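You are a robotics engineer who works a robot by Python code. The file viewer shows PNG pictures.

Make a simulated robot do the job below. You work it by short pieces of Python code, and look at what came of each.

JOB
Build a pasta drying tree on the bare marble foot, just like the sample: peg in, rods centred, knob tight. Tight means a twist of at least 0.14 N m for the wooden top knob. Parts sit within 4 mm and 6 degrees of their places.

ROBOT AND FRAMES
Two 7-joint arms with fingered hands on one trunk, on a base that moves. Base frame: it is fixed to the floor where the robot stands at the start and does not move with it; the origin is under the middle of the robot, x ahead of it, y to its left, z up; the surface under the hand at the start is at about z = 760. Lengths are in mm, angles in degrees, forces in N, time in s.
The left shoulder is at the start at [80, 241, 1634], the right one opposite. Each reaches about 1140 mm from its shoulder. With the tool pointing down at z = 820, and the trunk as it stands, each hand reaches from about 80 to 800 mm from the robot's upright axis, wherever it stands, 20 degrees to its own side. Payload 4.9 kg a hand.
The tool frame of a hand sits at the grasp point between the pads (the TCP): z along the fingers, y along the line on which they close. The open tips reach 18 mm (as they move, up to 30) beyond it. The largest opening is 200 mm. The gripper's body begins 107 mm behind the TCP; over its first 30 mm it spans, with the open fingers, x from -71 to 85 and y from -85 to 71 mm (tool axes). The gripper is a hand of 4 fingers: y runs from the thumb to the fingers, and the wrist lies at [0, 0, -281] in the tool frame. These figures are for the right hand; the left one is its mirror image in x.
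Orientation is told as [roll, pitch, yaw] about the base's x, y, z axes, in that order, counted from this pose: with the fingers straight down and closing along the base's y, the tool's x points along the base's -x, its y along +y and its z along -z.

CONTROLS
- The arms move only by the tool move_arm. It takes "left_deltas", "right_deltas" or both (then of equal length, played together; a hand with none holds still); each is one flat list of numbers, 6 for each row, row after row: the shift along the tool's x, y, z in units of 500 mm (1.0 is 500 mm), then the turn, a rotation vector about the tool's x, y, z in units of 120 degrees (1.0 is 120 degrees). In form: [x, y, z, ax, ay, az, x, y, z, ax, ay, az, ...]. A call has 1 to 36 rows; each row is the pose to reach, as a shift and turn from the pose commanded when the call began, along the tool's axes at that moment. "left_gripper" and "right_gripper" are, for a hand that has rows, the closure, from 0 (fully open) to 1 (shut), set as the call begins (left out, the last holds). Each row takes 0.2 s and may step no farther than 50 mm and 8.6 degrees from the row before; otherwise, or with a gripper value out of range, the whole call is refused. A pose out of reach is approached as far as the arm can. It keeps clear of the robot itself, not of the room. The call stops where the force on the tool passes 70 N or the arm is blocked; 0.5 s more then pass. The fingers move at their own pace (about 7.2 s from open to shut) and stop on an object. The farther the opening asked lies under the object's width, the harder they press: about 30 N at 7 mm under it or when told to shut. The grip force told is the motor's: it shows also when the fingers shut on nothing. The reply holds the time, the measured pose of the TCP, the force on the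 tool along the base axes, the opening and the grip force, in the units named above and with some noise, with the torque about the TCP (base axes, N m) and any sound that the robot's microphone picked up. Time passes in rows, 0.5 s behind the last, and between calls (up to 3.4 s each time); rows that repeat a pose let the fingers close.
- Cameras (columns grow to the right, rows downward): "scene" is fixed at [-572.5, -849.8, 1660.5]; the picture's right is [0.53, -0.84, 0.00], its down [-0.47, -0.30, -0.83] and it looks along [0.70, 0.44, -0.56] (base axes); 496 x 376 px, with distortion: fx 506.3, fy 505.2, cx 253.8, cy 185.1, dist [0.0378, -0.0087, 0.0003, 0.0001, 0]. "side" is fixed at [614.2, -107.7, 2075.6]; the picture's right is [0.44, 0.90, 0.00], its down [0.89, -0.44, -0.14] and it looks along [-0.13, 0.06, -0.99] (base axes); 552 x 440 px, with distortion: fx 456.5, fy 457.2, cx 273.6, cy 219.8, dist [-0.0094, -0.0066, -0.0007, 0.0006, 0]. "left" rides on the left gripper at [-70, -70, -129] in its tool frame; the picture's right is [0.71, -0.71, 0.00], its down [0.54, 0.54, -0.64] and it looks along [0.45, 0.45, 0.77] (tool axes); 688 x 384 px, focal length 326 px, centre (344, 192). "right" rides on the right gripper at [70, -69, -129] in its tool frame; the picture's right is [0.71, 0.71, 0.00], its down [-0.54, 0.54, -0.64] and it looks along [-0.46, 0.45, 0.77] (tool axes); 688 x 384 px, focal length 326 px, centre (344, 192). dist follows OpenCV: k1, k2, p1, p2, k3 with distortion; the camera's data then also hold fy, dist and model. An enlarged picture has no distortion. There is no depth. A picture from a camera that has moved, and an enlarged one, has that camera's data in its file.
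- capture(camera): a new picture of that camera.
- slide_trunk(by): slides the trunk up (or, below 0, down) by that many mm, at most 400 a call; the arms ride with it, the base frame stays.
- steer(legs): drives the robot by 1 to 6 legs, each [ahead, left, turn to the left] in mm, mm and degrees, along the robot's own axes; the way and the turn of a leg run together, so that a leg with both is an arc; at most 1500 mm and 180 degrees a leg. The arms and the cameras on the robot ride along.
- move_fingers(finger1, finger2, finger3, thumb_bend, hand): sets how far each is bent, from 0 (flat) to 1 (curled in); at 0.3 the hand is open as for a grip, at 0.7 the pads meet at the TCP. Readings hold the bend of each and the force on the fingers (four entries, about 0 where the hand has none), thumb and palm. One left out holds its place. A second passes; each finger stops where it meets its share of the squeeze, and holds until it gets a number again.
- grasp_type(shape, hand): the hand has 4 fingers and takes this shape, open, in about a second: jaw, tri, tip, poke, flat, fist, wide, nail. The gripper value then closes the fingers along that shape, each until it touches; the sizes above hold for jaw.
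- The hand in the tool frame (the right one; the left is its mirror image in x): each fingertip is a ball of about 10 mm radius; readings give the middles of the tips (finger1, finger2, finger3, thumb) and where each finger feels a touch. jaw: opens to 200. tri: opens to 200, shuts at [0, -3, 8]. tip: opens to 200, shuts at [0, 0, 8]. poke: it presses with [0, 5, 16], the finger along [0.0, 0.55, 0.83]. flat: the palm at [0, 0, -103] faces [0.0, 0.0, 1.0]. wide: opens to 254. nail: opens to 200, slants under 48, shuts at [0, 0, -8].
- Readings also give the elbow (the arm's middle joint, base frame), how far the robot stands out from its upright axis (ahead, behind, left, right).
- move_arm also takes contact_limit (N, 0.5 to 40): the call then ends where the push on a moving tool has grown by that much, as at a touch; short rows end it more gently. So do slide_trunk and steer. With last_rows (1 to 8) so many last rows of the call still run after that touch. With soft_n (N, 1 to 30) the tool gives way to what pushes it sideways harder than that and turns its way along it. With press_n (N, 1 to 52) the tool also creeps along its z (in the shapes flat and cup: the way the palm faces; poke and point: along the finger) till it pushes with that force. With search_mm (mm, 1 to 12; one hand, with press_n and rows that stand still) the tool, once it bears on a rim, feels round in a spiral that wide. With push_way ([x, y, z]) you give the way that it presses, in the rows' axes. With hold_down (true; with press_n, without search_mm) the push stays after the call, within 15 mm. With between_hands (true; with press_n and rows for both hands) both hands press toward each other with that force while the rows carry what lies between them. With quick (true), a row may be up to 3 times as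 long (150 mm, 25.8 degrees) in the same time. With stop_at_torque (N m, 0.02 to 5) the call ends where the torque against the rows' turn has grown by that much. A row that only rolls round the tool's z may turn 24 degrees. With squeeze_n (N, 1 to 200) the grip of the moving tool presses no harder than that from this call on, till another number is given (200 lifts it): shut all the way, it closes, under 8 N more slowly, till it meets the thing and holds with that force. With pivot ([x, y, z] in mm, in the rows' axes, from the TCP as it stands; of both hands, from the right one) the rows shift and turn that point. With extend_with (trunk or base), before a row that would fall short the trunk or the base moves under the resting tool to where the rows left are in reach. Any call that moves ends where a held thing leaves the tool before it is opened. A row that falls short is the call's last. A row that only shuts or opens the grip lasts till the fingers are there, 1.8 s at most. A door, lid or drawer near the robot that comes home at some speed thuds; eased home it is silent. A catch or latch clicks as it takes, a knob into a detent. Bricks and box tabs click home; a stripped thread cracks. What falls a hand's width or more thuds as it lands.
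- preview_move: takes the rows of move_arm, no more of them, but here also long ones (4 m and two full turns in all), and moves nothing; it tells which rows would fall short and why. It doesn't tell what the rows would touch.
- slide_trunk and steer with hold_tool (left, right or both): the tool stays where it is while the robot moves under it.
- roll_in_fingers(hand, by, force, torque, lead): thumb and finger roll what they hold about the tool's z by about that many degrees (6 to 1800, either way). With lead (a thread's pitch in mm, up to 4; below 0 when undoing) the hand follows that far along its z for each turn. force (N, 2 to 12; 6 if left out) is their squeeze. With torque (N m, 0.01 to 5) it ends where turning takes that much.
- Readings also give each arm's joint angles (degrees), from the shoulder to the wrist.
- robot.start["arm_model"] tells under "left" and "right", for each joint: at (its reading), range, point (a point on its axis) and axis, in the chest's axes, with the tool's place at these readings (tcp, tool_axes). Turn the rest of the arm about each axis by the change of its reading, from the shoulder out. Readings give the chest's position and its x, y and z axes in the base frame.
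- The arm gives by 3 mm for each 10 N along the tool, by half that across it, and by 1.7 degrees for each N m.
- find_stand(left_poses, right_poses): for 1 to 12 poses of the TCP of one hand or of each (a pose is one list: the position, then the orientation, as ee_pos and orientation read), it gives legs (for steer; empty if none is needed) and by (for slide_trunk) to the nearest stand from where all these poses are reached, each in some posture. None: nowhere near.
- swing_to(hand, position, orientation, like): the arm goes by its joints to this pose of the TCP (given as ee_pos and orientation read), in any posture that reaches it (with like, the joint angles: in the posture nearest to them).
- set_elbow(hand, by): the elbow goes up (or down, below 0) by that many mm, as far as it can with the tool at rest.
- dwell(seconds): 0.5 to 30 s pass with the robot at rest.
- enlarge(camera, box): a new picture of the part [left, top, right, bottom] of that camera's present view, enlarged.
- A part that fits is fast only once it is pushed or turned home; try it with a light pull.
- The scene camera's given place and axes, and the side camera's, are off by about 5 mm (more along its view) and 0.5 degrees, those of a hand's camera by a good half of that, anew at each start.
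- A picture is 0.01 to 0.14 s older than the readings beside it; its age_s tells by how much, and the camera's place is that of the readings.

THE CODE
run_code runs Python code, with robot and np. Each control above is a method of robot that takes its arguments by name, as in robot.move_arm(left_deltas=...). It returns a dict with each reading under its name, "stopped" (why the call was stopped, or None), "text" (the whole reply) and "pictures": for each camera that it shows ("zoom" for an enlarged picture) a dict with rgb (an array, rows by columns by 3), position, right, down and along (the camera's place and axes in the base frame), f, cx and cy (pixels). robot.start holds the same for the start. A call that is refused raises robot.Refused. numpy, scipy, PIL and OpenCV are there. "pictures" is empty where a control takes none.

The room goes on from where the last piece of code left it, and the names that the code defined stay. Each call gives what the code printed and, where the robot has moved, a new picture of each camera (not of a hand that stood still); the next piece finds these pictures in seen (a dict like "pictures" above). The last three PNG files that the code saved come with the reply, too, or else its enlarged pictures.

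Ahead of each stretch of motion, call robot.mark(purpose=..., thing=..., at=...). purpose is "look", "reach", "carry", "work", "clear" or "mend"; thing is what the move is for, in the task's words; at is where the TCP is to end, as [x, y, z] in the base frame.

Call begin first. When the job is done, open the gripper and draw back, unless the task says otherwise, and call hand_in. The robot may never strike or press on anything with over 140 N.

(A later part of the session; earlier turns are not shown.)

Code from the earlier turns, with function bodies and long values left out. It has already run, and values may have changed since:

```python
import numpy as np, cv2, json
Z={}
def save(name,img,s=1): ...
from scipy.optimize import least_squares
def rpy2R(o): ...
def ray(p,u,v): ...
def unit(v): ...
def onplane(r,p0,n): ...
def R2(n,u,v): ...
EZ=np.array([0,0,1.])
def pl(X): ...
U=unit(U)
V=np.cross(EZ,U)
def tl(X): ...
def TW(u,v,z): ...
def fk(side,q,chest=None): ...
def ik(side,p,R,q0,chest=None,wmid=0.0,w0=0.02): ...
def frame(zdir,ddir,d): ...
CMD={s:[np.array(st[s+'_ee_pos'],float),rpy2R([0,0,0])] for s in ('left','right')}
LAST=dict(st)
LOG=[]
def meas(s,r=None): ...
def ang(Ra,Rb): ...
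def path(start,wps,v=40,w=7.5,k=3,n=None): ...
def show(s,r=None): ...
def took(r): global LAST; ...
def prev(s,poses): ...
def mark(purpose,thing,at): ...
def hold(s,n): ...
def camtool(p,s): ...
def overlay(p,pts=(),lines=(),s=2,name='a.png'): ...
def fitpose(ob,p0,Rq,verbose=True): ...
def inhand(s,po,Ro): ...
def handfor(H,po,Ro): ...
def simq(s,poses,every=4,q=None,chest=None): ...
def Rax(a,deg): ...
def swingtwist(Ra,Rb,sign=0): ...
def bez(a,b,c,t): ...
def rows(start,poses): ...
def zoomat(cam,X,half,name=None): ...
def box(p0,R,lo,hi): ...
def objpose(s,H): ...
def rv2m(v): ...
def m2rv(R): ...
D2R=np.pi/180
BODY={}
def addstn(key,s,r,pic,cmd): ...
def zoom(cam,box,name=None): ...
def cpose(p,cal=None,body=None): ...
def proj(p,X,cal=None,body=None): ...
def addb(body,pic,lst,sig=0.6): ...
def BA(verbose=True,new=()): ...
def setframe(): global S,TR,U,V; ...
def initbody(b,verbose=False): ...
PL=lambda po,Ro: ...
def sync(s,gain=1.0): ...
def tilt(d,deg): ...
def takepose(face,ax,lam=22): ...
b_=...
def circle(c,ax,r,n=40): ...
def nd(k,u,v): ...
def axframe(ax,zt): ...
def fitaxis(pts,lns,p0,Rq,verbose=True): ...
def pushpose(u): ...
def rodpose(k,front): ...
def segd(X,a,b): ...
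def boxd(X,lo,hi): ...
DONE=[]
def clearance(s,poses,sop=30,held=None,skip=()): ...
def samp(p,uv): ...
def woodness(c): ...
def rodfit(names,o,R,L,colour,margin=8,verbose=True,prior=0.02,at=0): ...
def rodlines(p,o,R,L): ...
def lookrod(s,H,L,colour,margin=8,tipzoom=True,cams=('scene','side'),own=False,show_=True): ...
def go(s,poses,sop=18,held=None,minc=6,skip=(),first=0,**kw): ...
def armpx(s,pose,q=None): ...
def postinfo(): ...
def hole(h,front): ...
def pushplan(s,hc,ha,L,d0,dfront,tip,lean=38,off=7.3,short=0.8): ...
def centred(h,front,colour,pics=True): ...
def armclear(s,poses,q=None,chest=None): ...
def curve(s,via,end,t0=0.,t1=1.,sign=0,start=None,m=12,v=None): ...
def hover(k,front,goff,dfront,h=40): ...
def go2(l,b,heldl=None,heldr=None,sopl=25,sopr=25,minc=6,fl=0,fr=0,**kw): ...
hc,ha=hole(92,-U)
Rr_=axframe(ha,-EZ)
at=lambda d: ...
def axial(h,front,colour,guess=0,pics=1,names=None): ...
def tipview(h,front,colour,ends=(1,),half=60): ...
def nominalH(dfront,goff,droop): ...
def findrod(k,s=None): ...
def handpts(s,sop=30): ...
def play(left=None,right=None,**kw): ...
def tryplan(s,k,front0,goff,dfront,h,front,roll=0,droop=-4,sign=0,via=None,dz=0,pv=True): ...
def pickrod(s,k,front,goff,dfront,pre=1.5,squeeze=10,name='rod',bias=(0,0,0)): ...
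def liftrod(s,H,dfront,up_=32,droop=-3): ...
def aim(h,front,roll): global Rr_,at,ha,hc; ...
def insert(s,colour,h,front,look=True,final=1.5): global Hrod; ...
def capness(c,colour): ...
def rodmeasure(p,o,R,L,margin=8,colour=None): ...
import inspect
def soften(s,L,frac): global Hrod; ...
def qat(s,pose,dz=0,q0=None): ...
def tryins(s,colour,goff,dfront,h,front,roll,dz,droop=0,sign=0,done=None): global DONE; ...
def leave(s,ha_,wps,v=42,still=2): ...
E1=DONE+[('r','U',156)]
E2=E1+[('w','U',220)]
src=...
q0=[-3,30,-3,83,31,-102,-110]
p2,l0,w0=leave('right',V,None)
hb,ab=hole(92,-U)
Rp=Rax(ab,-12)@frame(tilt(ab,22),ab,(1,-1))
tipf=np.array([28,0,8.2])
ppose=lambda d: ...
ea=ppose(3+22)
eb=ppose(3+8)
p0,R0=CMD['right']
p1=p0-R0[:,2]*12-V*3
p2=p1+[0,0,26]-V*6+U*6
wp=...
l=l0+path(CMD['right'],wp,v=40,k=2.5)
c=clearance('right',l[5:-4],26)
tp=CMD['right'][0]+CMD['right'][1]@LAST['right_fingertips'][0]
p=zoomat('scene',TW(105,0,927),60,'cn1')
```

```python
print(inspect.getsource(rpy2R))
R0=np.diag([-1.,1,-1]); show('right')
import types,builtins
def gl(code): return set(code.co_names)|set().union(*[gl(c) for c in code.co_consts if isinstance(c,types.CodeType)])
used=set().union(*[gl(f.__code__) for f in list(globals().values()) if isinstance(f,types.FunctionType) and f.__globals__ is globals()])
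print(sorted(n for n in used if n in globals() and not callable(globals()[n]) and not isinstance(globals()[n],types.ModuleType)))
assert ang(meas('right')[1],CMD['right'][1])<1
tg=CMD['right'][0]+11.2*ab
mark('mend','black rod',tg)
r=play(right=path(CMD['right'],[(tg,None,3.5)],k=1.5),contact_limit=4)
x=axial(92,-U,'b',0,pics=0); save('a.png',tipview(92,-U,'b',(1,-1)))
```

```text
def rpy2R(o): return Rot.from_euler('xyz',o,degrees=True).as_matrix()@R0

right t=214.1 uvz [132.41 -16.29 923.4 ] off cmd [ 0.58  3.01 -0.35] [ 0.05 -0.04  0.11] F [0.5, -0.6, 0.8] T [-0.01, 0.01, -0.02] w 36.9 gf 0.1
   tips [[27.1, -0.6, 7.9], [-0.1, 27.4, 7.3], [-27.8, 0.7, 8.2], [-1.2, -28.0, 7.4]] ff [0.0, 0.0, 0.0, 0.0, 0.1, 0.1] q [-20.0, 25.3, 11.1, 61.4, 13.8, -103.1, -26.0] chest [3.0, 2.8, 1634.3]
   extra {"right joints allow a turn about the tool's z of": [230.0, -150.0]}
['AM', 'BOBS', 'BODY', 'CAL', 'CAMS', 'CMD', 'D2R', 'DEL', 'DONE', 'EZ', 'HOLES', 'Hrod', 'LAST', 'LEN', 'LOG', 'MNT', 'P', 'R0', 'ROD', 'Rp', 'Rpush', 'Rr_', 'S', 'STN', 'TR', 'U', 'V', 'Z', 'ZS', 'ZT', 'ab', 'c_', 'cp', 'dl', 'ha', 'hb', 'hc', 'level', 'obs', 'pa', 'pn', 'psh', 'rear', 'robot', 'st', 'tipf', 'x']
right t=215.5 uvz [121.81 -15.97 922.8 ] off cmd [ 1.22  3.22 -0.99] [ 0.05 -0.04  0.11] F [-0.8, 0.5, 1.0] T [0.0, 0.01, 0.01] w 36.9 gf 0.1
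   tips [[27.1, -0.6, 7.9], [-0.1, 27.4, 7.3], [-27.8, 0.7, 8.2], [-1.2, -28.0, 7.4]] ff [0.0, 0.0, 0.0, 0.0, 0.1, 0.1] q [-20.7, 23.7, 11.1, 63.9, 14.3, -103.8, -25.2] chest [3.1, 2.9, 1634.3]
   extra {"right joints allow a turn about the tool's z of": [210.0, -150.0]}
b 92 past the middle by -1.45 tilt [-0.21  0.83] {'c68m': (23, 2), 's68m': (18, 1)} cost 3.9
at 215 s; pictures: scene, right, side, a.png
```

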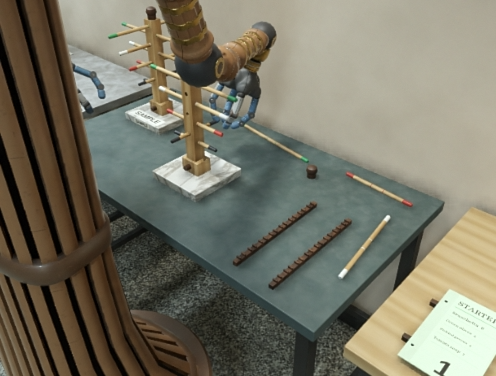

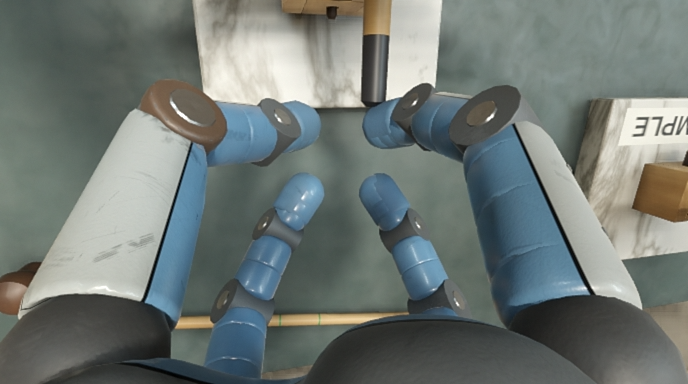

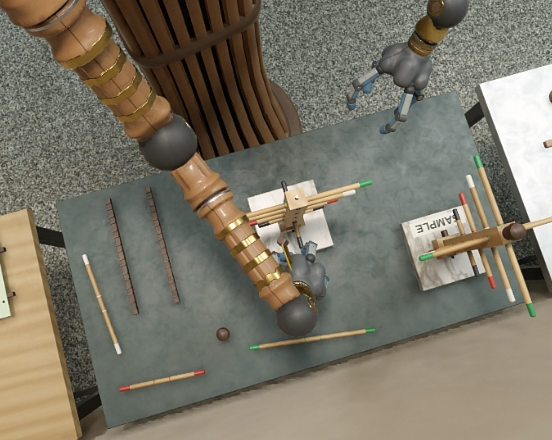

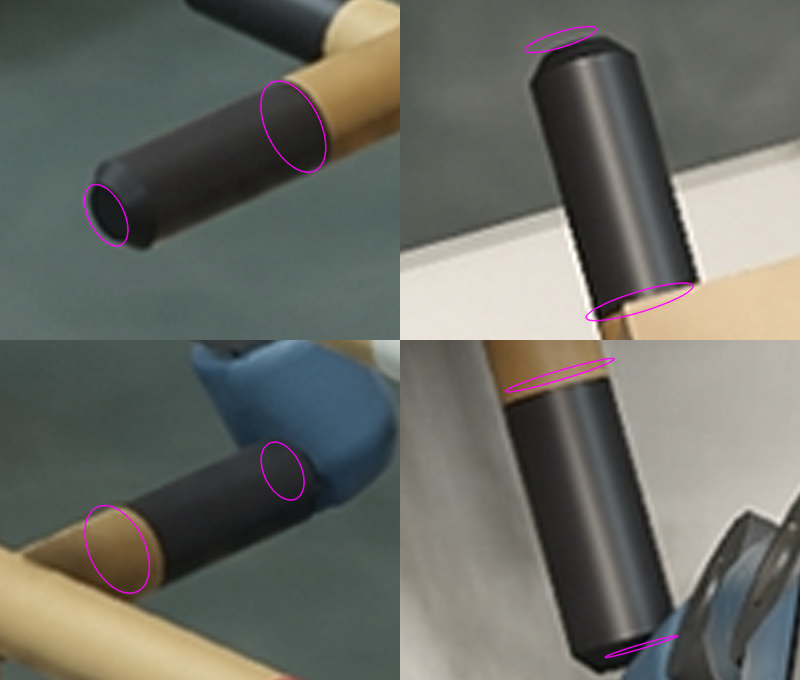

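```python
findrod('r2'); sync('right',0.8)
hv=hover('r2',V,100,(1,1),135); pa_=CMD['right'][0]+14*U
l=path(CMD['right'],[(pa_,None,12)]+curve('right',TW(280,-90,940),hv,start=(pa_,CMD['right'][1]),m=10,t0=.1,t1=.8),v=45,k=3)
a_,_=armclear('right',l); assert a_>40
mark('reach','red rod',hv[0]-[0,0,135])
r=go('right',l,sop=26,first=2,minc=8)
def trunk(by,**kw):
    z0=np.mean([x['chest position'][2] for x in LOG[-1:]]); r=robot.slide_trunk(by=by,**kw); took(r)
    for s in ('left','right'):
        if kw.get('hold_tool') not in (s,'both'): CMD[s][0]=CMD[s][0]+[0,0,by]
        show(s)
    print('chest moved',r['chest position'][2]-z0,'travel',r['trunk travel left (down, up)']); return r
dn=[(CMD['left'][0]-[0,0,100],CMD['left'][1])]; clearance('left',dn,70)
r=trunk(-100)
```

```text
rodfit {'c68f': (10, 1), 's68f': (110, 2)} cost 0.65 mid [ 325.23 -464.96  765.39] tip [ 334.83 -345.34  765.34] dir deg [ 4.58 57.11 -0.02]
right arm {'post': (83, 0), 'rods': (72, 0)} q end [ 26.  40.  11.  38.  -7. -78. -64.] min j6 -103.0 j7 -64.0 -26.0 min j4 38.0
clear {'post': (79, 0), 'rods': (21, 0)}
right t=220.0 uvz [ 318.29 -565.24  914.9 ] off cmd [ 0.94 -0.78  1.1 ] [ 0.05 -0.09  0.27] F [0.2, -0.6, 0.4] T [0.02, -0.03, 0.03] w 36.9 gf 0.1
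   tips [[27.1, -0.6, 7.9], [-0.1, 27.4, 7.3], [-27.8, 0.7, 8.2], [-1.2, -28.0, 7.4]] ff [0.0, 0.0, 0.0, 0.0, 0.1, 0.0] q [24.8, 38.4, 12.5, 42.3, -7.7, -80.0, -64.3] chest [4.3, -0.7, 1633.6]
   extra {"right joints allow a turn about the tool's z of": [250.0, -110.0]}
clear {}
left t=221.8 uvz [-196.71  276.43  883.2 ] off cmd [ 2.65 -4.08 -1.8 ] [-0.04 -0.04  0.12] F [0.6, 1.3, -0.7] T [0.02, 0.01, -0.03] w 119.4 gf 0.1
   tips [[-69.9, -0.5, 7.9], [-0.1, 70.3, 7.7], [68.2, 1.0, 8.4], [-0.2, -70.7, 7.9]] ff [0.0, 0.1, 0.1, 0.0, 0.0, 0.1] q [-48.9, -54.6, 42.1, 119.8, 64.4, -58.1, -108.9] chest [3.7, -0.5, 1533.9]
right t=221.8 uvz [ 317.7  -565.95  814.8 ] off cmd [ 0.24 -1.38  1.  ] [ 0.05 -0.09  0.27] F [-0.7, 0.8, 0.4] T [-0.02, -0.02, 0.0] w 36.9 gf 0.1
   tips [[27.1, -0.6, 7.9], [-0.1, 27.4, 7.3], [-27.8, 0.7, 8.2], [-1.2, -28.0, 7.4]] ff [0.0, 0.1, 0.1, 0.0, 0.0, 0.0] q [24.7, 38.5, 13.0, 42.2, -8.0, -79.9, -64.5] chest [3.7, -0.5, 1533.9]
chest moved -99.69999999999982 travel [-552.0, 288.0]
at 222 s; pictures: scene, right, left, side, a.png
```

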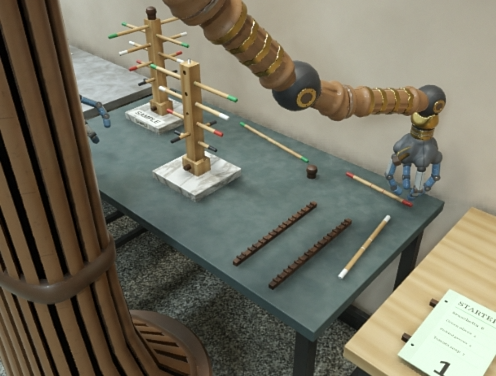

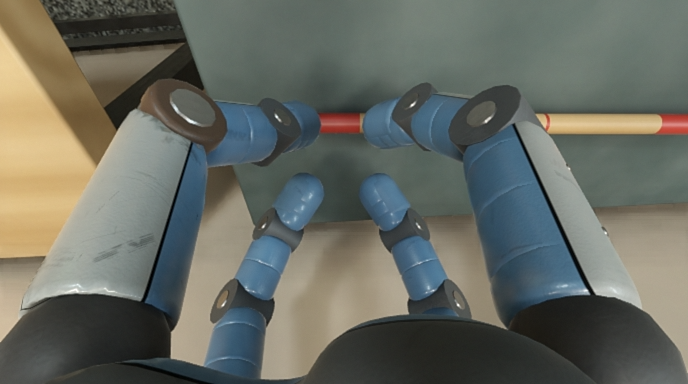

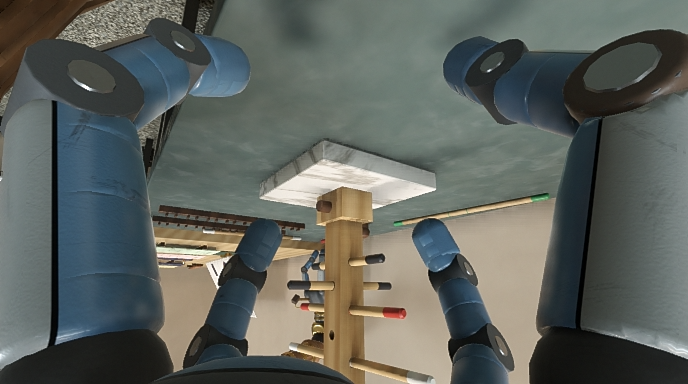

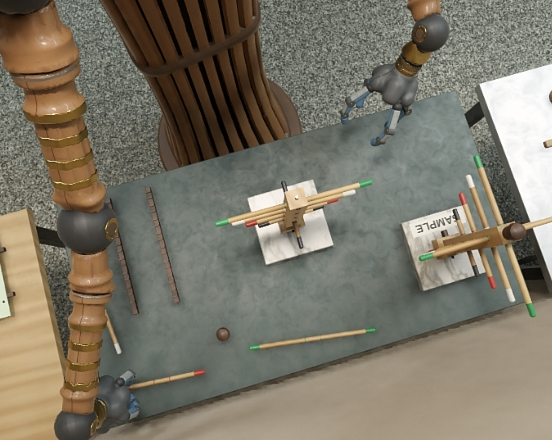

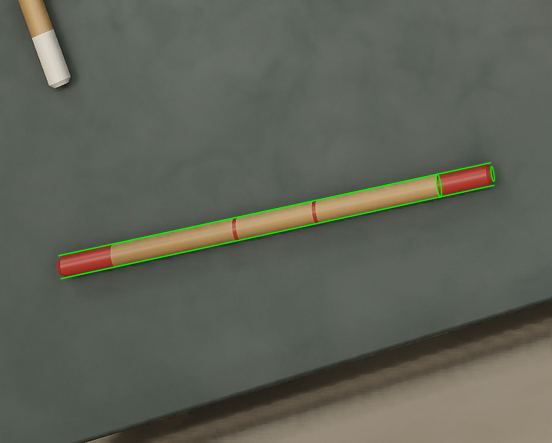

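```python
t_=robot.preview_move(right_deltas=rows(CMD['right'],[hover('r2',V,99,(1,1),-6)]))['text']; print(t_); assert t_.startswith('every')
Hrod=pickrod('right','r2',V,98,(1,1),name='red rod')
aim(156,-U,-22)
mark('carry','red rod',handfor(nominalH((1,1),98,0),hc-152*ha,Rr_)[0])
Hrod=liftrod('right',Hrod,(1,1),up_=20,droop=0); sync('right',0.8)
Hrod=lookrod('right',Hrod,240,'r',margin=10)
```

```text
every row is in reach
right fingertips at the last pose, as now bent (base frame): [[683.0, -569.0, 766.0], [722.0, -579.0, 766.0], [712.0, -617.0, 766.0], [674.0, -607.0, 766.0]]
right t=223.8 uvz [ 316.52 -563.21  780.4 ] off cmd [-0.95 -0.41  2.4 ] [ 0.14 -0.03  0.27] F [-0.6, -0.1, 4.3] T [0.0, 0.02, 0.06] w 26.7 gf 0.2
   tips [[23.5, -1.2, 7.5], [-1.0, 22.2, 8.5], [-23.0, -0.1, 7.9], [0.3, -22.6, 7.7]] ff [2.2, 0.1, 0.2, 0.0, 1.6, 0.0] q [25.9, 41.8, 12.5, 30.8, -8.5, -72.1, -63.7] chest [3.3, -0.0, 1533.9]
   extra {'right_touch': [[21.0, 0.8, 19.4], None, None, [-0.6, -24.1, 18.2]], "right joints allow a turn about the tool's z of": [240.0, -110.0]}
right t=225.3 uvz [ 317.   -563.03  780.1 ] off cmd [-0.45 -0.31  2.1 ] [ 0.05 -0.09  0.27] F [-1.0, 0.3, 5.5] T [-0.01, -0.02, 0.0] w 17.0 gf 4.9
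   tips [[16.1, -0.8, 6.3], [-1.1, 16.8, 6.7], [-15.8, 1.6, 7.5], [0.1, -16.5, 7.8]] ff [3.8, 4.0, 4.4, 0.0, 5.0, 0.1] q [25.8, 41.7, 12.5, 30.8, -8.6, -71.9, -63.6] chest [3.2, -0.0, 1533.9]
   extra {'left_mean force': [0.1, -0.28, 0.11], 'right_mean force': [-0.68, 0.14, 4.42], 'right_touch': [[11.2, 3.3, 9.4], [4.3, 11.2, 10.2], [-10.7, -4.2, 10.3], [-5.2, -12.1, 9.7]], "right joints allow a turn about the tool's z of": [240.0, -110.0]}
   (resynced)
at pick [-0.26  0.25 14.67] 98.42086223155813
right t=226.7 uvz [ 316.52 -562.6   797.3 ] off cmd [-0.4  0.5 -2.8] [ 0.05 -0.09  0.27] F [0.1, 0.7, 0.2] T [-0.04, 0.04, -0.02] w 18.4 gf 10.0
   tips [[13.7, -2.5, 5.9], [-2.8, 14.0, 5.8], [-13.9, 2.2, 6.7], [0.3, -14.2, 6.1]] ff [6.5, 6.3, 7.2, 0.1, 6.1, 0.0] q [25.0, 39.2, 12.6, 38.3, -8.0, -76.7, -64.0] chest [4.0, -0.5, 1533.9]
   extra {'right_touch': [[11.1, 1.1, 14.7], [1.3, 9.8, 12.9], [-11.1, -0.4, 14.0], [-3.1, -14.1, 14.6]], "right joints allow a turn about the tool's z of": [250.0, -110.0]}
rodfit {'c73r': (72, 1), 's73r': (90, 1)} cost 0.48 mid [ 322.15 -466.49  785.99] tip [ 330.3  -346.91  792.01] dir deg [ 3.89 57.09  2.87]
in hand: at TCP [ 1.31 -0.14 16.66] centre at 95.6408999892539 turned by [-2.03  2.03 -0.69]
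at 227 s; pictures: scene, right, side, a.png, b.png
```

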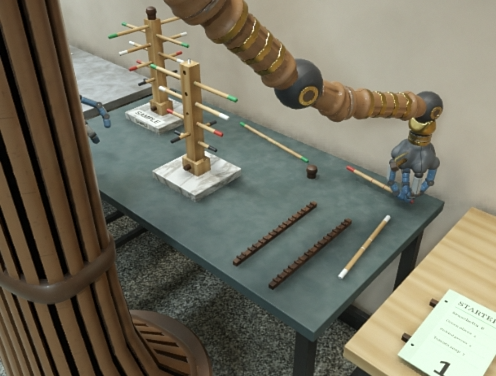

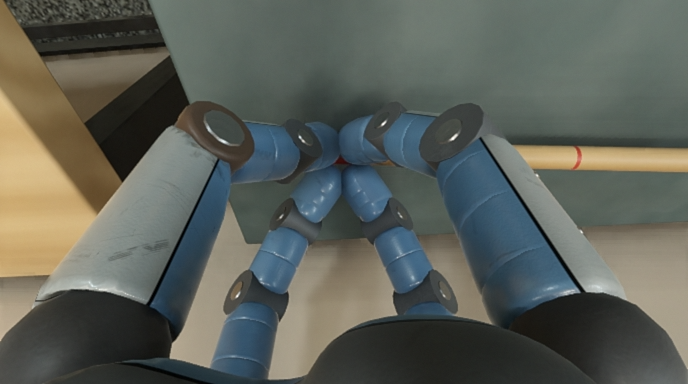

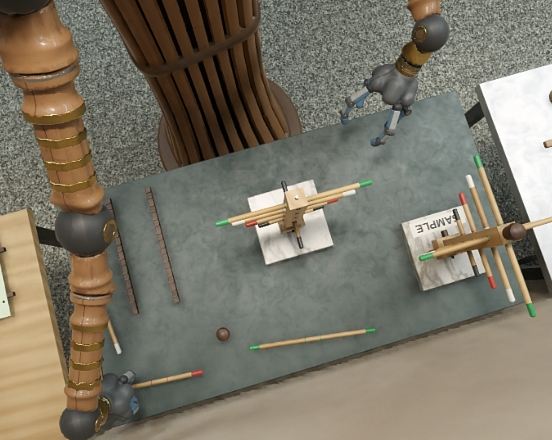

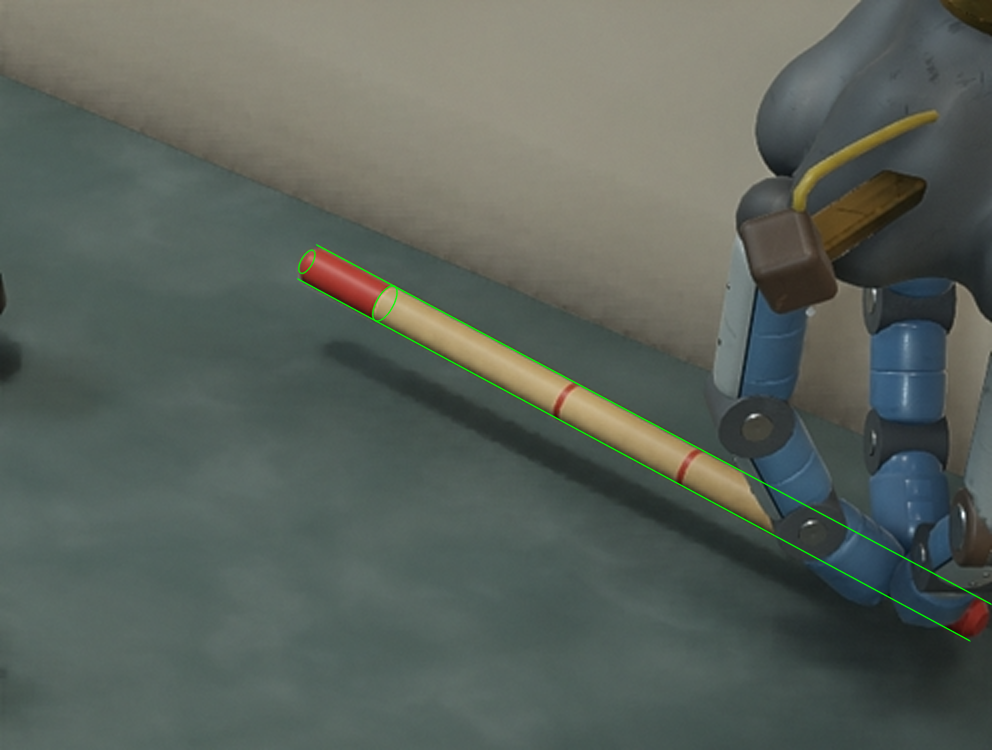

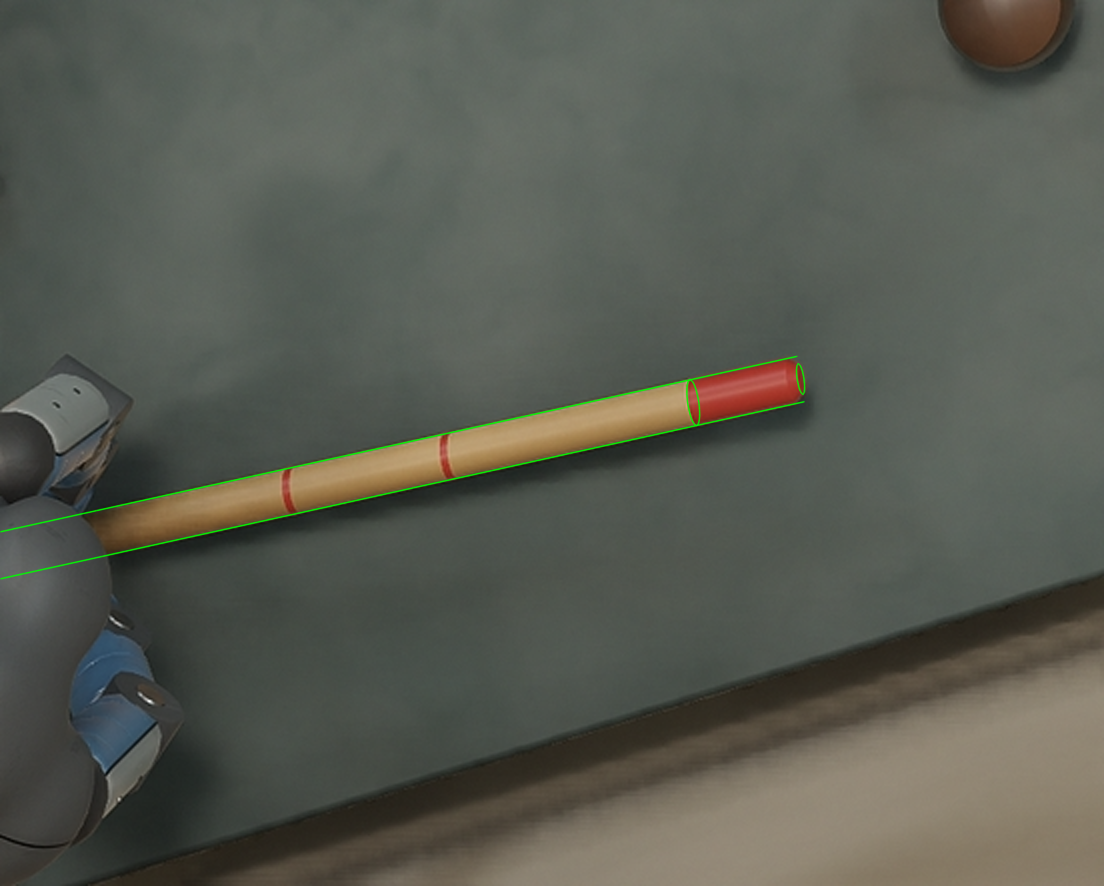

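```python
a_=LAST['pictures']['right']['rgb'].astype(float); b_=robot.capture(camera='right')['pictures']['right']['rgb'].astype(float)
def edge(im,c): 
    g=(im[120:200,c-6:c+6,0]-im[120:200,c-6:c+6,2]).mean(1).clip(0); return 120+(g*np.arange(80)).sum()/g.sum()
print([round(edge(im,c),2) for im in (a_,b_) for c in (555,675)])
for ro in (-15,-22,-30):
    aim(156,-U,ro); e=at(120+32); p0=CMD['right'][0]+[0,0,15]
    wp=[(p0,None,14)]+curve('right',TW(290,-430,1040),e,start=(p0,CMD['right'][1]),m=12,t0=.05,t1=.9)
    l=path(CMD['right'],wp,v=36,w=5.5,k=4); print(ro,len(l)); clearance('right',l[2:],16,(Hrod,240)); armclear('right',l+[at(d) for d in (120,80,40,0)]); clearance('right',[at(0)],16)
simq('right',l,3)
```

```text
Traceback (most recent call last):
  File "code97", line 1, in <module>
    a_=LAST['pictures']['right']['rgb'].astype(float); b_=robot.capture(camera='right')['pictures']['right']['rgb'].astype(float)
       ~~~~~~~~~~~~~~~~^^^^^^^^^
KeyError: 'right'
at 227 s; pictures: none, as the robot has not moved
```

```python
a_=seen['right']['rgb'].astype(float) if 'right' in seen else None; b_=robot.capture(camera='right')['pictures']['right']['rgb'].astype(float)
def edge(im,c): 
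    g=(im[120:200,c-6:c+6,0]-im[120:200,c-6:c+6,2]).mean(1).clip(0); return 120+(g*np.arange(80)).sum()/g.sum()
print([round(edge(im,c),2) for im in (a_,b_) if im is not None for c in (555,675)])
for ro in (-15,-22,-30):
    aim(156,-U,ro); e=at(120+32); p0=CMD['right'][0]+[0,0,15]
    wp=[(p0,None,14)]+curve('right',TW(290,-430,1040),e,start=(p0,CMD['right'][1]),m=12,t0=.05,t1=.9)
    l=path(CMD['right'],wp,v=36,w=5.5,k=4); print(ro,len(l)); clearance('right',l[2:],16,(Hrod,240)); armclear('right',l+[at(d) for d in (120,80,40,0)]); clearance('right',[at(0)],16)
simq('right',l,3)
```

```text
[np.float64(158.06), np.float64(160.19), np.float64(158.02), np.float64(160.16)]
-15 26
clear {'post': (12, 23), 'table': (35, 0), 'rods': (38, 23)}
right arm {'post': (85, 29), 'rods': (46, 25)} q end [  -6.   11.  -16.  110.   15. -110.  -96.] min j6 -111.0 j7 -108.0 -64.0 min j4 36.0
clear {'post': (3, 0), 'rods': (29, 0)}
-22 26
clear {'post': (12, 23), 'table': (36, 0), 'rods': (38, 23)}
right arm {'rods': (45, 25)} q end [  -4.    8.  -13.  112.   21. -106.  -98.] min j6 -111.0 j7 -109.0 -64.0 min j4 36.0
clear {'post': (8, 0), 'rods': (26, 0)}
-30 26
clear {'post': (12, 23), 'table': (36, 0), 'rods': (38, 23)}
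right arm {'rods': (46, 26)} q end [  -2.    5.  -10.  112.   28. -101. -102.] min j6 -110.0 j7 -111.0 -64.0 min j4 36.0
clear {'post': (13, 0), 'rods': (21, 0)}
0 [ 25.  41.  13.  36.  -8. -76. -64.] 0.0 elbow [ -45. -415. 1221.] wrist [ 317. -563. 1080.]
3 [ 23.  36.  12.  49.  -6. -85. -67.] 0.0 elbow [ -65. -397. 1197.] wrist [ 312. -550. 1118.]
6 [ 20.  32.  11.  64.  -0. -97. -78.] 0.0 elbow [ -88. -378. 1175.] wrist [ 301. -521. 1175.]
9 [  18.   29.    9.   74.    6. -105.  -88.] 0.0 elbow [-103. -363. 1163.] wrist [ 290. -484. 1215.]
12 [  15.   27.    7.   82.   13. -109.  -96.] 0.0 elbow [-117. -348. 1153.] wrist [ 279. -436. 1242.]
15 [  12.   24.    4.   87.   20. -110. -103.] 0.0 elbow [-130. -332. 1144.] wrist [ 267. -375. 1257.]
18 [   8.   23.   -0.   90.   27. -107. -109.] 0.0 elbow [-142. -314. 1137.] wrist [ 254. -302. 1259.]
21 [   3.   22.   -4.   90.   30. -101. -111.] 0.0 elbow [-148. -293. 1135.] wrist [ 242. -215. 1253.]
24 [  -1.   23.   -7.   89.   31.  -97. -108.] 0.0 elbow [-145. -276. 1138.] wrist [ 235. -152. 1248.]
25 [  -1.   23.   -8.   88.   31.  -97. -108.] 0.0 elbow [-145. -275. 1138.] wrist [ 235. -148. 1248.]
at 227 s; pictures: none, as the robot has not moved
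```

```python
mark('carry','red rod',e[0])
r=go('right',l,sop=16,held=(Hrod,240),first=2,minc=10)
print(tl(np.array(r['right_elbow'])))
Hrod=lookrod('right',Hrod,240,'r',margin=9)
print('hole',tl(hc))
```

```text
clear {'post': (12, 23), 'table': (36, 0), 'rods': (38, 23)}
right t=233.1 uvz [ 247.     -7.08 1004.4 ] off cmd [-0.75  0.81 -0.75] [0.1  0.05 0.23] F [-0.7, 0.1, 0.7] T [-0.01, -0.02, -0.01] w 18.2 gf 10.4
   tips [[13.7, -2.5, 5.9], [-2.8, 14.0, 5.8], [-13.9, 2.2, 6.7], [0.3, -14.2, 6.1]] ff [7.1, 6.3, 7.3, 0.0, 5.9, 0.0] q [-4.3, 22.2, -3.3, 89.4, 29.3, -97.7, -109.0] chest [4.9, 2.9, 1535.5]
   extra {'right_touch': [[10.9, 1.4, 15.1], [1.2, 10.7, 13.3], [-10.8, -1.1, 13.7], [-4.3, -12.5, 14.6]], "right joints allow a turn about the tool's z of": [360.0, -70.0]}
[-148.99 -269.63 1133.3 ]
rodfit {'c74r': (0, 0), 's74r': (75, 1)} cost 0.1 mid [151.98  -0.31 992.76] tip [ 32.    -1.25 994.81] dir deg [-57.29  -0.45   0.98]
in hand: at TCP [ 0.71  0.81 16.21] centre at 95.60898362655924 turned by [-0.64  0.65 -0.05]
hole [  0.19  -0.09 991.11]
at 233 s; pictures: scene, right, side, a.png, b.png
```

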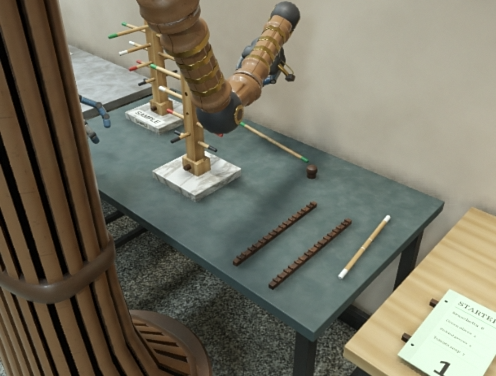

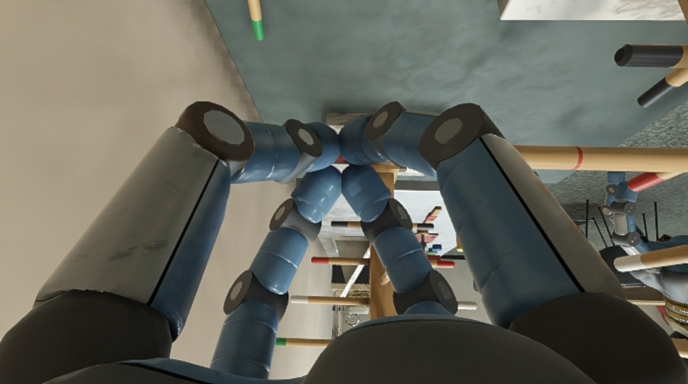

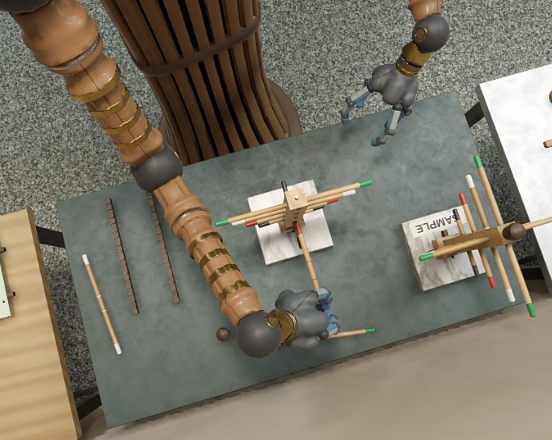

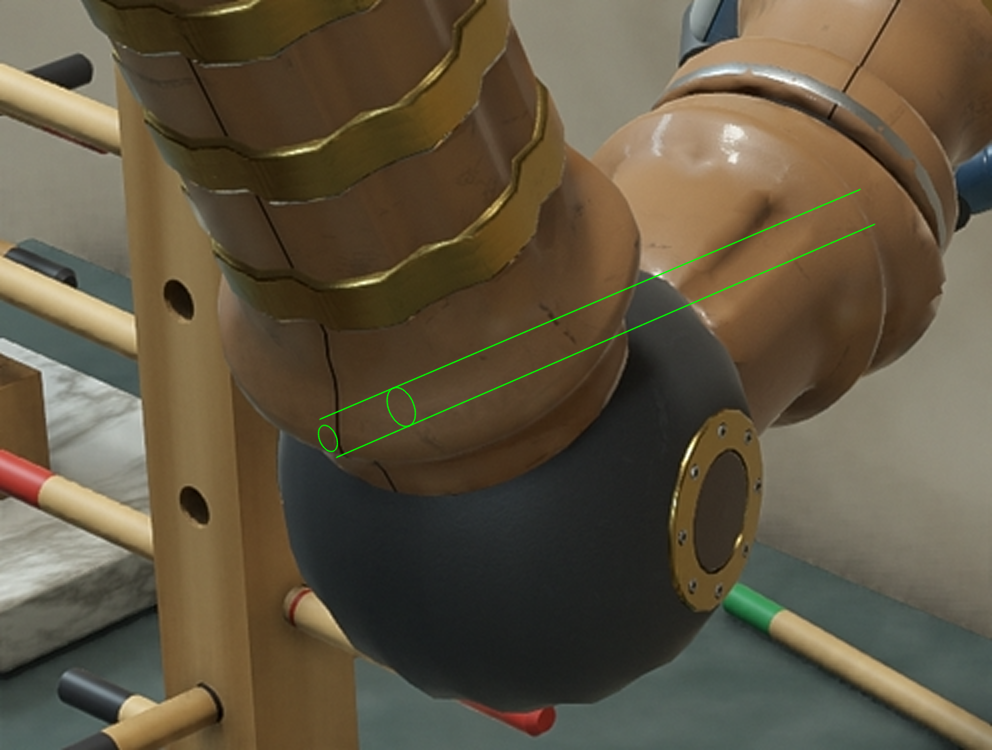

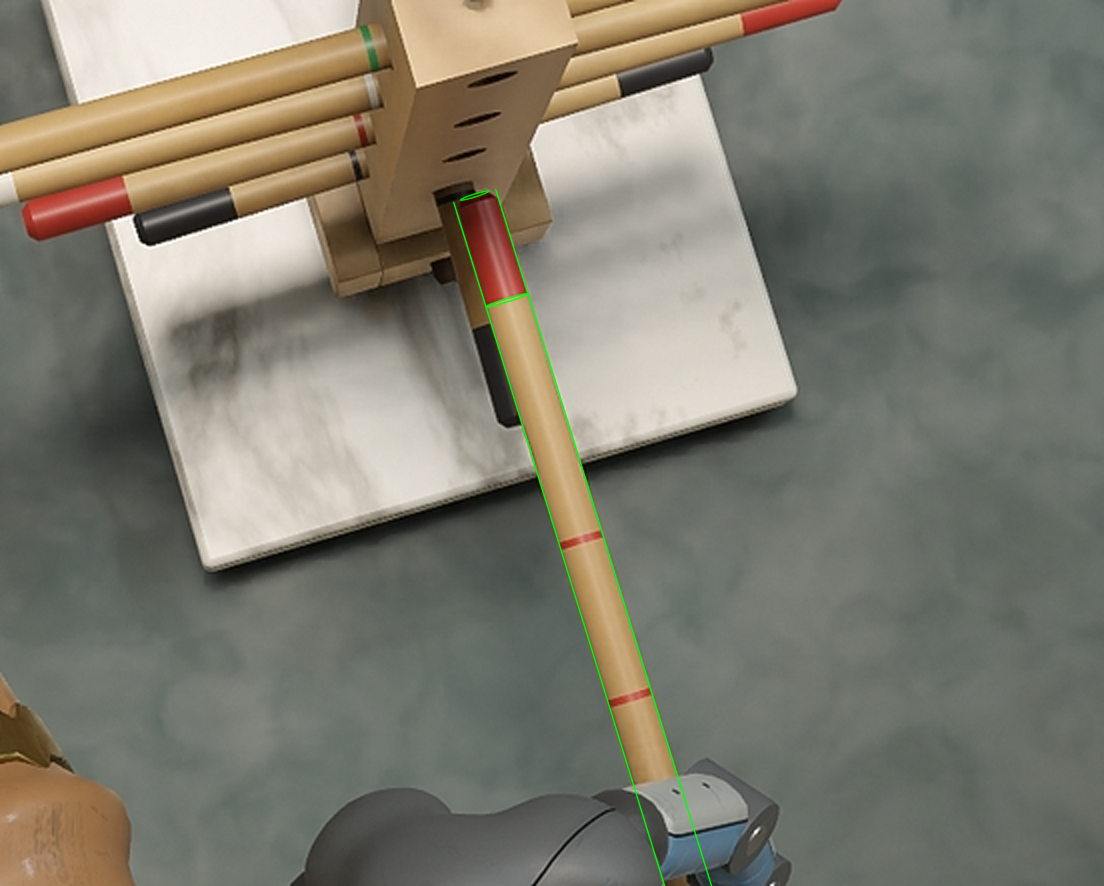

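```python
p=zoomat('left',TW(60,0,975),130,'lu1'); o,R=objpose('right',Hrod)
overlay(p,[],rodlines(p,o,R,240)+[circle(hole(h_,-U)[0]+20*hole(h_,-U)[1],U,6.35) for h_ in (92,156,220)]+[circle(hole(h_,V)[0]+20*hole(h_,V)[1],V,6.35) for h_ in (60,124,188)],name='a.png')
```

```text
at 233 s; pictures: a.png
```

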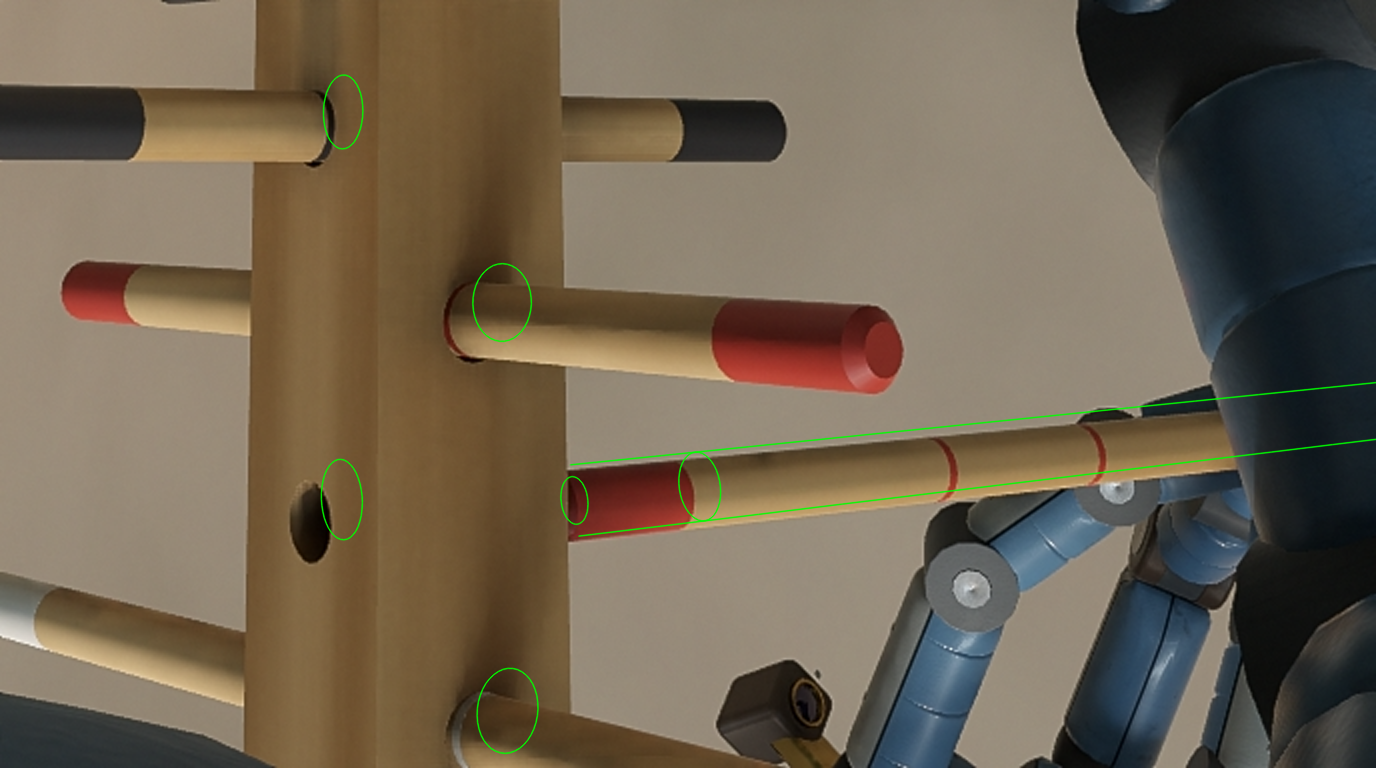

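```python
def fixstn(p,obs_,rot=0.15):
    key=p['stn']; pb,Rb=BODY[key]
    def f(x):
        BODY[key]=(pb+x[:3],rv2m(x[3:]*D2R)@Rb)
        return np.concatenate([(proj(p,X)*2-np.array(uv))/1.5 for X,uv in obs_]+[x[:3]/4,x[3:]/rot])
    s_=least_squares(f,np.zeros(6)); f(s_.x); print('station shift',s_.x,'res px',(s_.fun[:-6]*1.5).round(1))
face=lambda h,d:hole(h,d)[0]+20*hole(h,d)[1]
fixstn(Z['lu1'],[(face(156,-U),(310,521)),(face(92,-U),(313,128)),(face(124,V),(472,322)),(face(188,V),(477,733))])
LB=BODY[Z['lu1']['stn']]
o,R=rodfit(['lu1','s74r'],*objpose('right',Hrod),240,'r',8,at=-96)
p=Z['lu1']; hb_=hole(92,-U)
overlay(p,[],rodlines(p,o,R,240)+[circle(face(h_,-U),U,6.35) for h_ in (92,156,220)]+[circle(face(h_,V),V,6.35) for h_ in (60,124,188)]+rodlines(p,hb_[0]-1.45*hb_[1]-[0,0,.35],axframe(hb_[1],-EZ),180),name='a.png')
```

```text
station shift [ 5.55  0.02 -2.84  0.02  0.01  0.04] res px [ 0.2 -0.9 -0.2  1.   0.4 -0.6 -0.3  0.5]
rodfit {'lu1': (84, 1), 's74r': (75, 1)} cost 0.13 mid [151.9   -0.23 991.93] tip [ 31.9   -1.06 992.87] dir deg [-57.29  -0.39   0.45]
at 233 s; pictures: a.png
```

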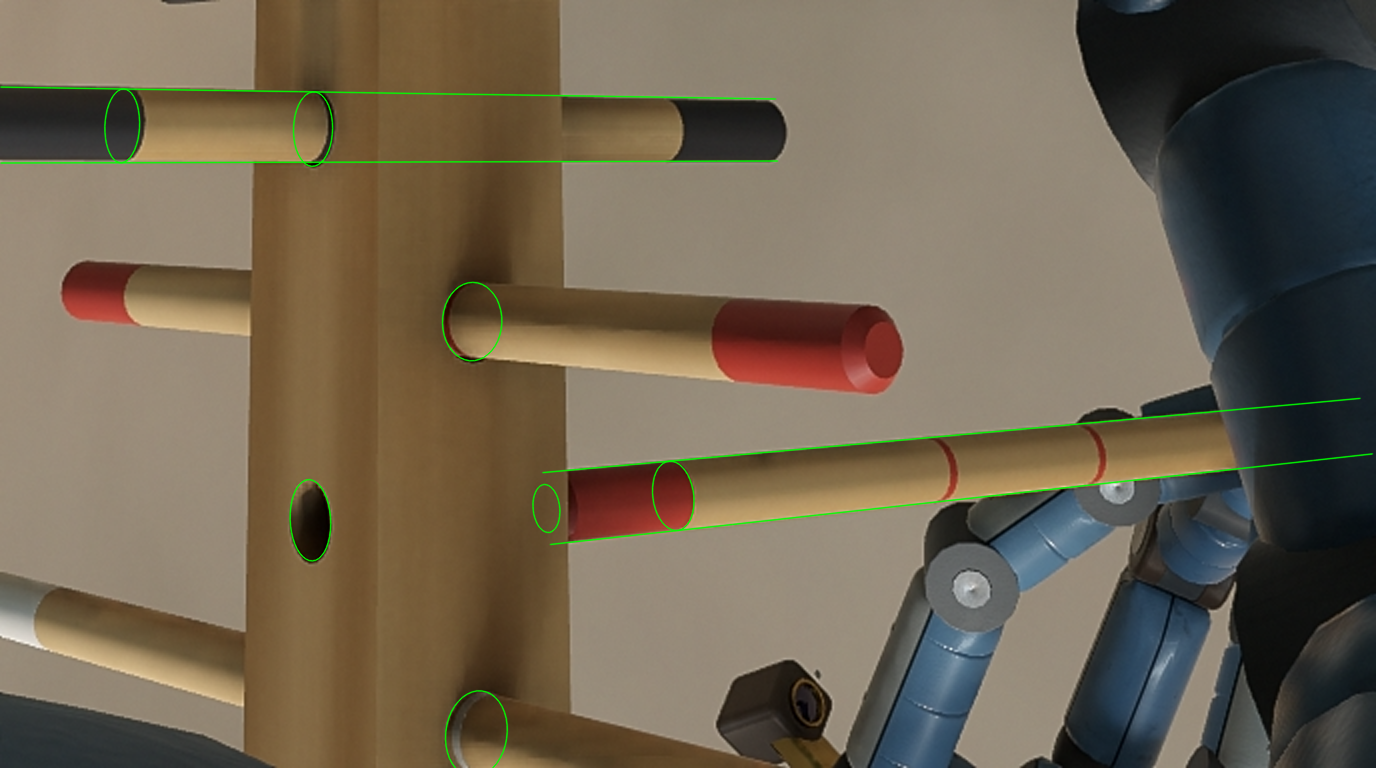

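```python
Hrod=inhand('right',o,axframe(R[:,2],CMD['right'][1][:,2]))
soften('right',240,0.25)
r=insert('right','r',156,-U,final=0.3)
x=axial(156,-U,'r',0,pics=0)
```

```text
tip error uvz [ 0.01 -0.94  1.88]
clear {'post': (13, 33), 'rods': (20, 33)}
right t=240.6 uvz [  93.97   -9.76 1003.3 ] off cmd [-2.54 -0.75 -1.89] [-0.03  0.19  0.1 ] F [0.5, 0.5, -1.0] T [0.03, -0.02, -0.05] w 18.2 gf 9.8
   tips [[13.7, -2.5, 5.9], [-2.8, 14.0, 5.8], [-13.9, 2.2, 6.7], [0.3, -14.2, 6.1]] ff [6.4, 7.0, 7.4, 0.0, 6.9, 0.1] q [-6.5, 4.4, -5.7, 113.4, 27.4, -101.2, -101.8] chest [3.8, 3.0, 1534.3]
   extra {'right_touch': [[10.9, 1.3, 15.3], [0.8, 10.6, 13.1], [-10.3, -1.0, 14.3], [-3.9, -13.5, 14.4]], "right joints allow a turn about the tool's z of": [270.0, -70.0]}
r 156 past the middle by 0.63 tilt [0.07 1.92] {'c75m': (0, 0), 's75m': (42, 1)} cost 19.4
at 241 s; pictures: scene, right, side, a.png
```

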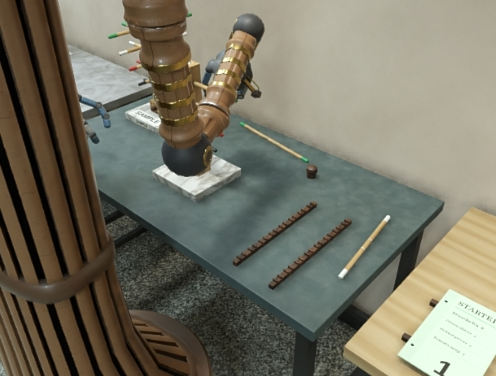

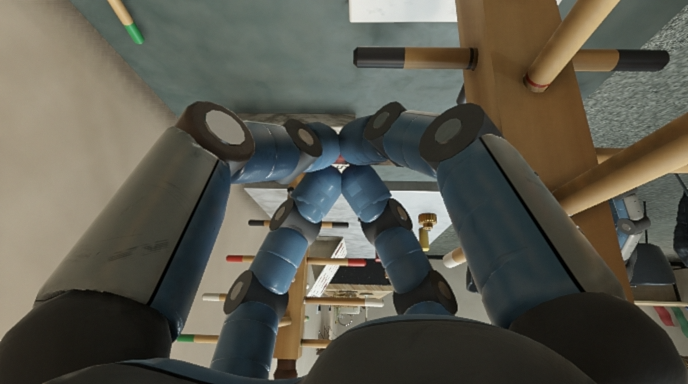

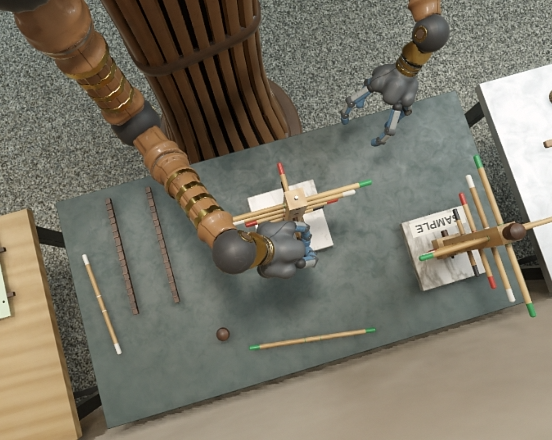

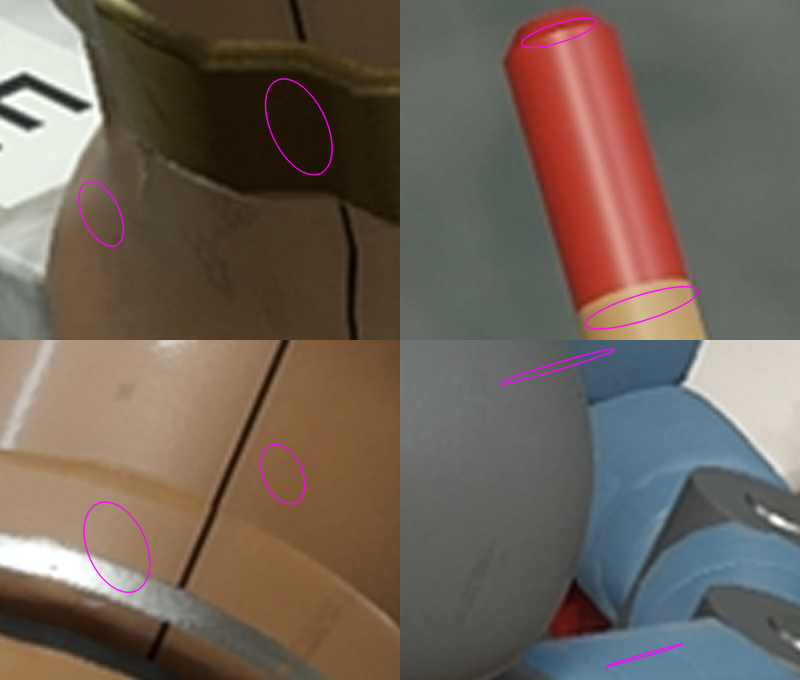

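```python
DONE.append(('r','U',156)); findrod('wR'); sync('right',0.8)
ps_,Rs_=CMD['right']; p1=ps_-Rs_[:,2]*10+U*10; p2=p1-Rs_[:,2]*16+U*22
hv=hover('wR',-U,100,(1,1),35)
l=[(ps_+.3*U,Rs_),(ps_+.6*U,Rs_)]+path([ps_+.6*U,Rs_],[(p1,Rs_,8),(p2,Rs_,20)]+curve('right',TW(185,-480,1050),hv,start=(p2,Rs_),m=10,t0=.1,t1=.9),v=45,k=2.5)
print(len(l)); a_,_=armclear('right',l); assert a_>35
mark('reach','white rod',hv[0]-[0,0,35])
r=go('right',l,sop=26,first=4,minc=4,right_gripper=0.82)
x=axial(156,-U,'r',0,pics=0); findrod('wR','right'); save('a.png',tipview(156,-U,'r',(1,-1)))
```

```text
rodfit {'c75f': (133, 2), 's75f': (140, 2)} cost 0.19 mid [  73.18 -578.2   765.43] tip [ 222.21 -561.2   764.92] dir deg [56.93  6.49 -0.2 ]
22
right arm {'rods': (63, 1)} q end [  67.   21.  -45.   76.   15.  -91. -155.] min j6 -115.0 j7 -155.0 -102.0 min j4 76.0
clear {'post': (20, 0), 'table': (35, 17), 'rods': (9, 0)}
right t=247.5 uvz [ 173.64 -566.49  814.2 ] off cmd [1.16 0.19 0.4 ] [ 0.07 -0.07  0.48] F [-0.3, -0.5, 0.6] T [0.01, -0.01, 0.0] w 37.0 gf 0.1
   tips [[28.7, 0.4, 8.3], [0.2, 27.9, 8.3], [-27.8, 0.3, 8.1], [-0.3, -27.2, 8.0]] ff [0.1, 0.0, 0.0, 0.0, 0.0, 0.0] q [67.1, 20.0, -44.9, 77.2, 14.2, -91.6, -155.8] chest [3.7, -0.6, 1533.4]
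   extra {"right joints allow a turn about the tool's z of": [340.0, -20.0]}
r 156 past the middle by 1.41 tilt [-0.21  0.64] {'c76m': (44, 0), 's76m': (75, 2)} cost 2.9
rodfit {'c76f': (122, 1), 's76f': (86, 1)} cost 0.25 mid [  73.22 -578.2   765.51] tip [ 222.26 -561.21  765.1 ] dir deg [56.93  6.49 -0.16]
at 248 s; pictures: scene, right, side, b.png, a.png
```

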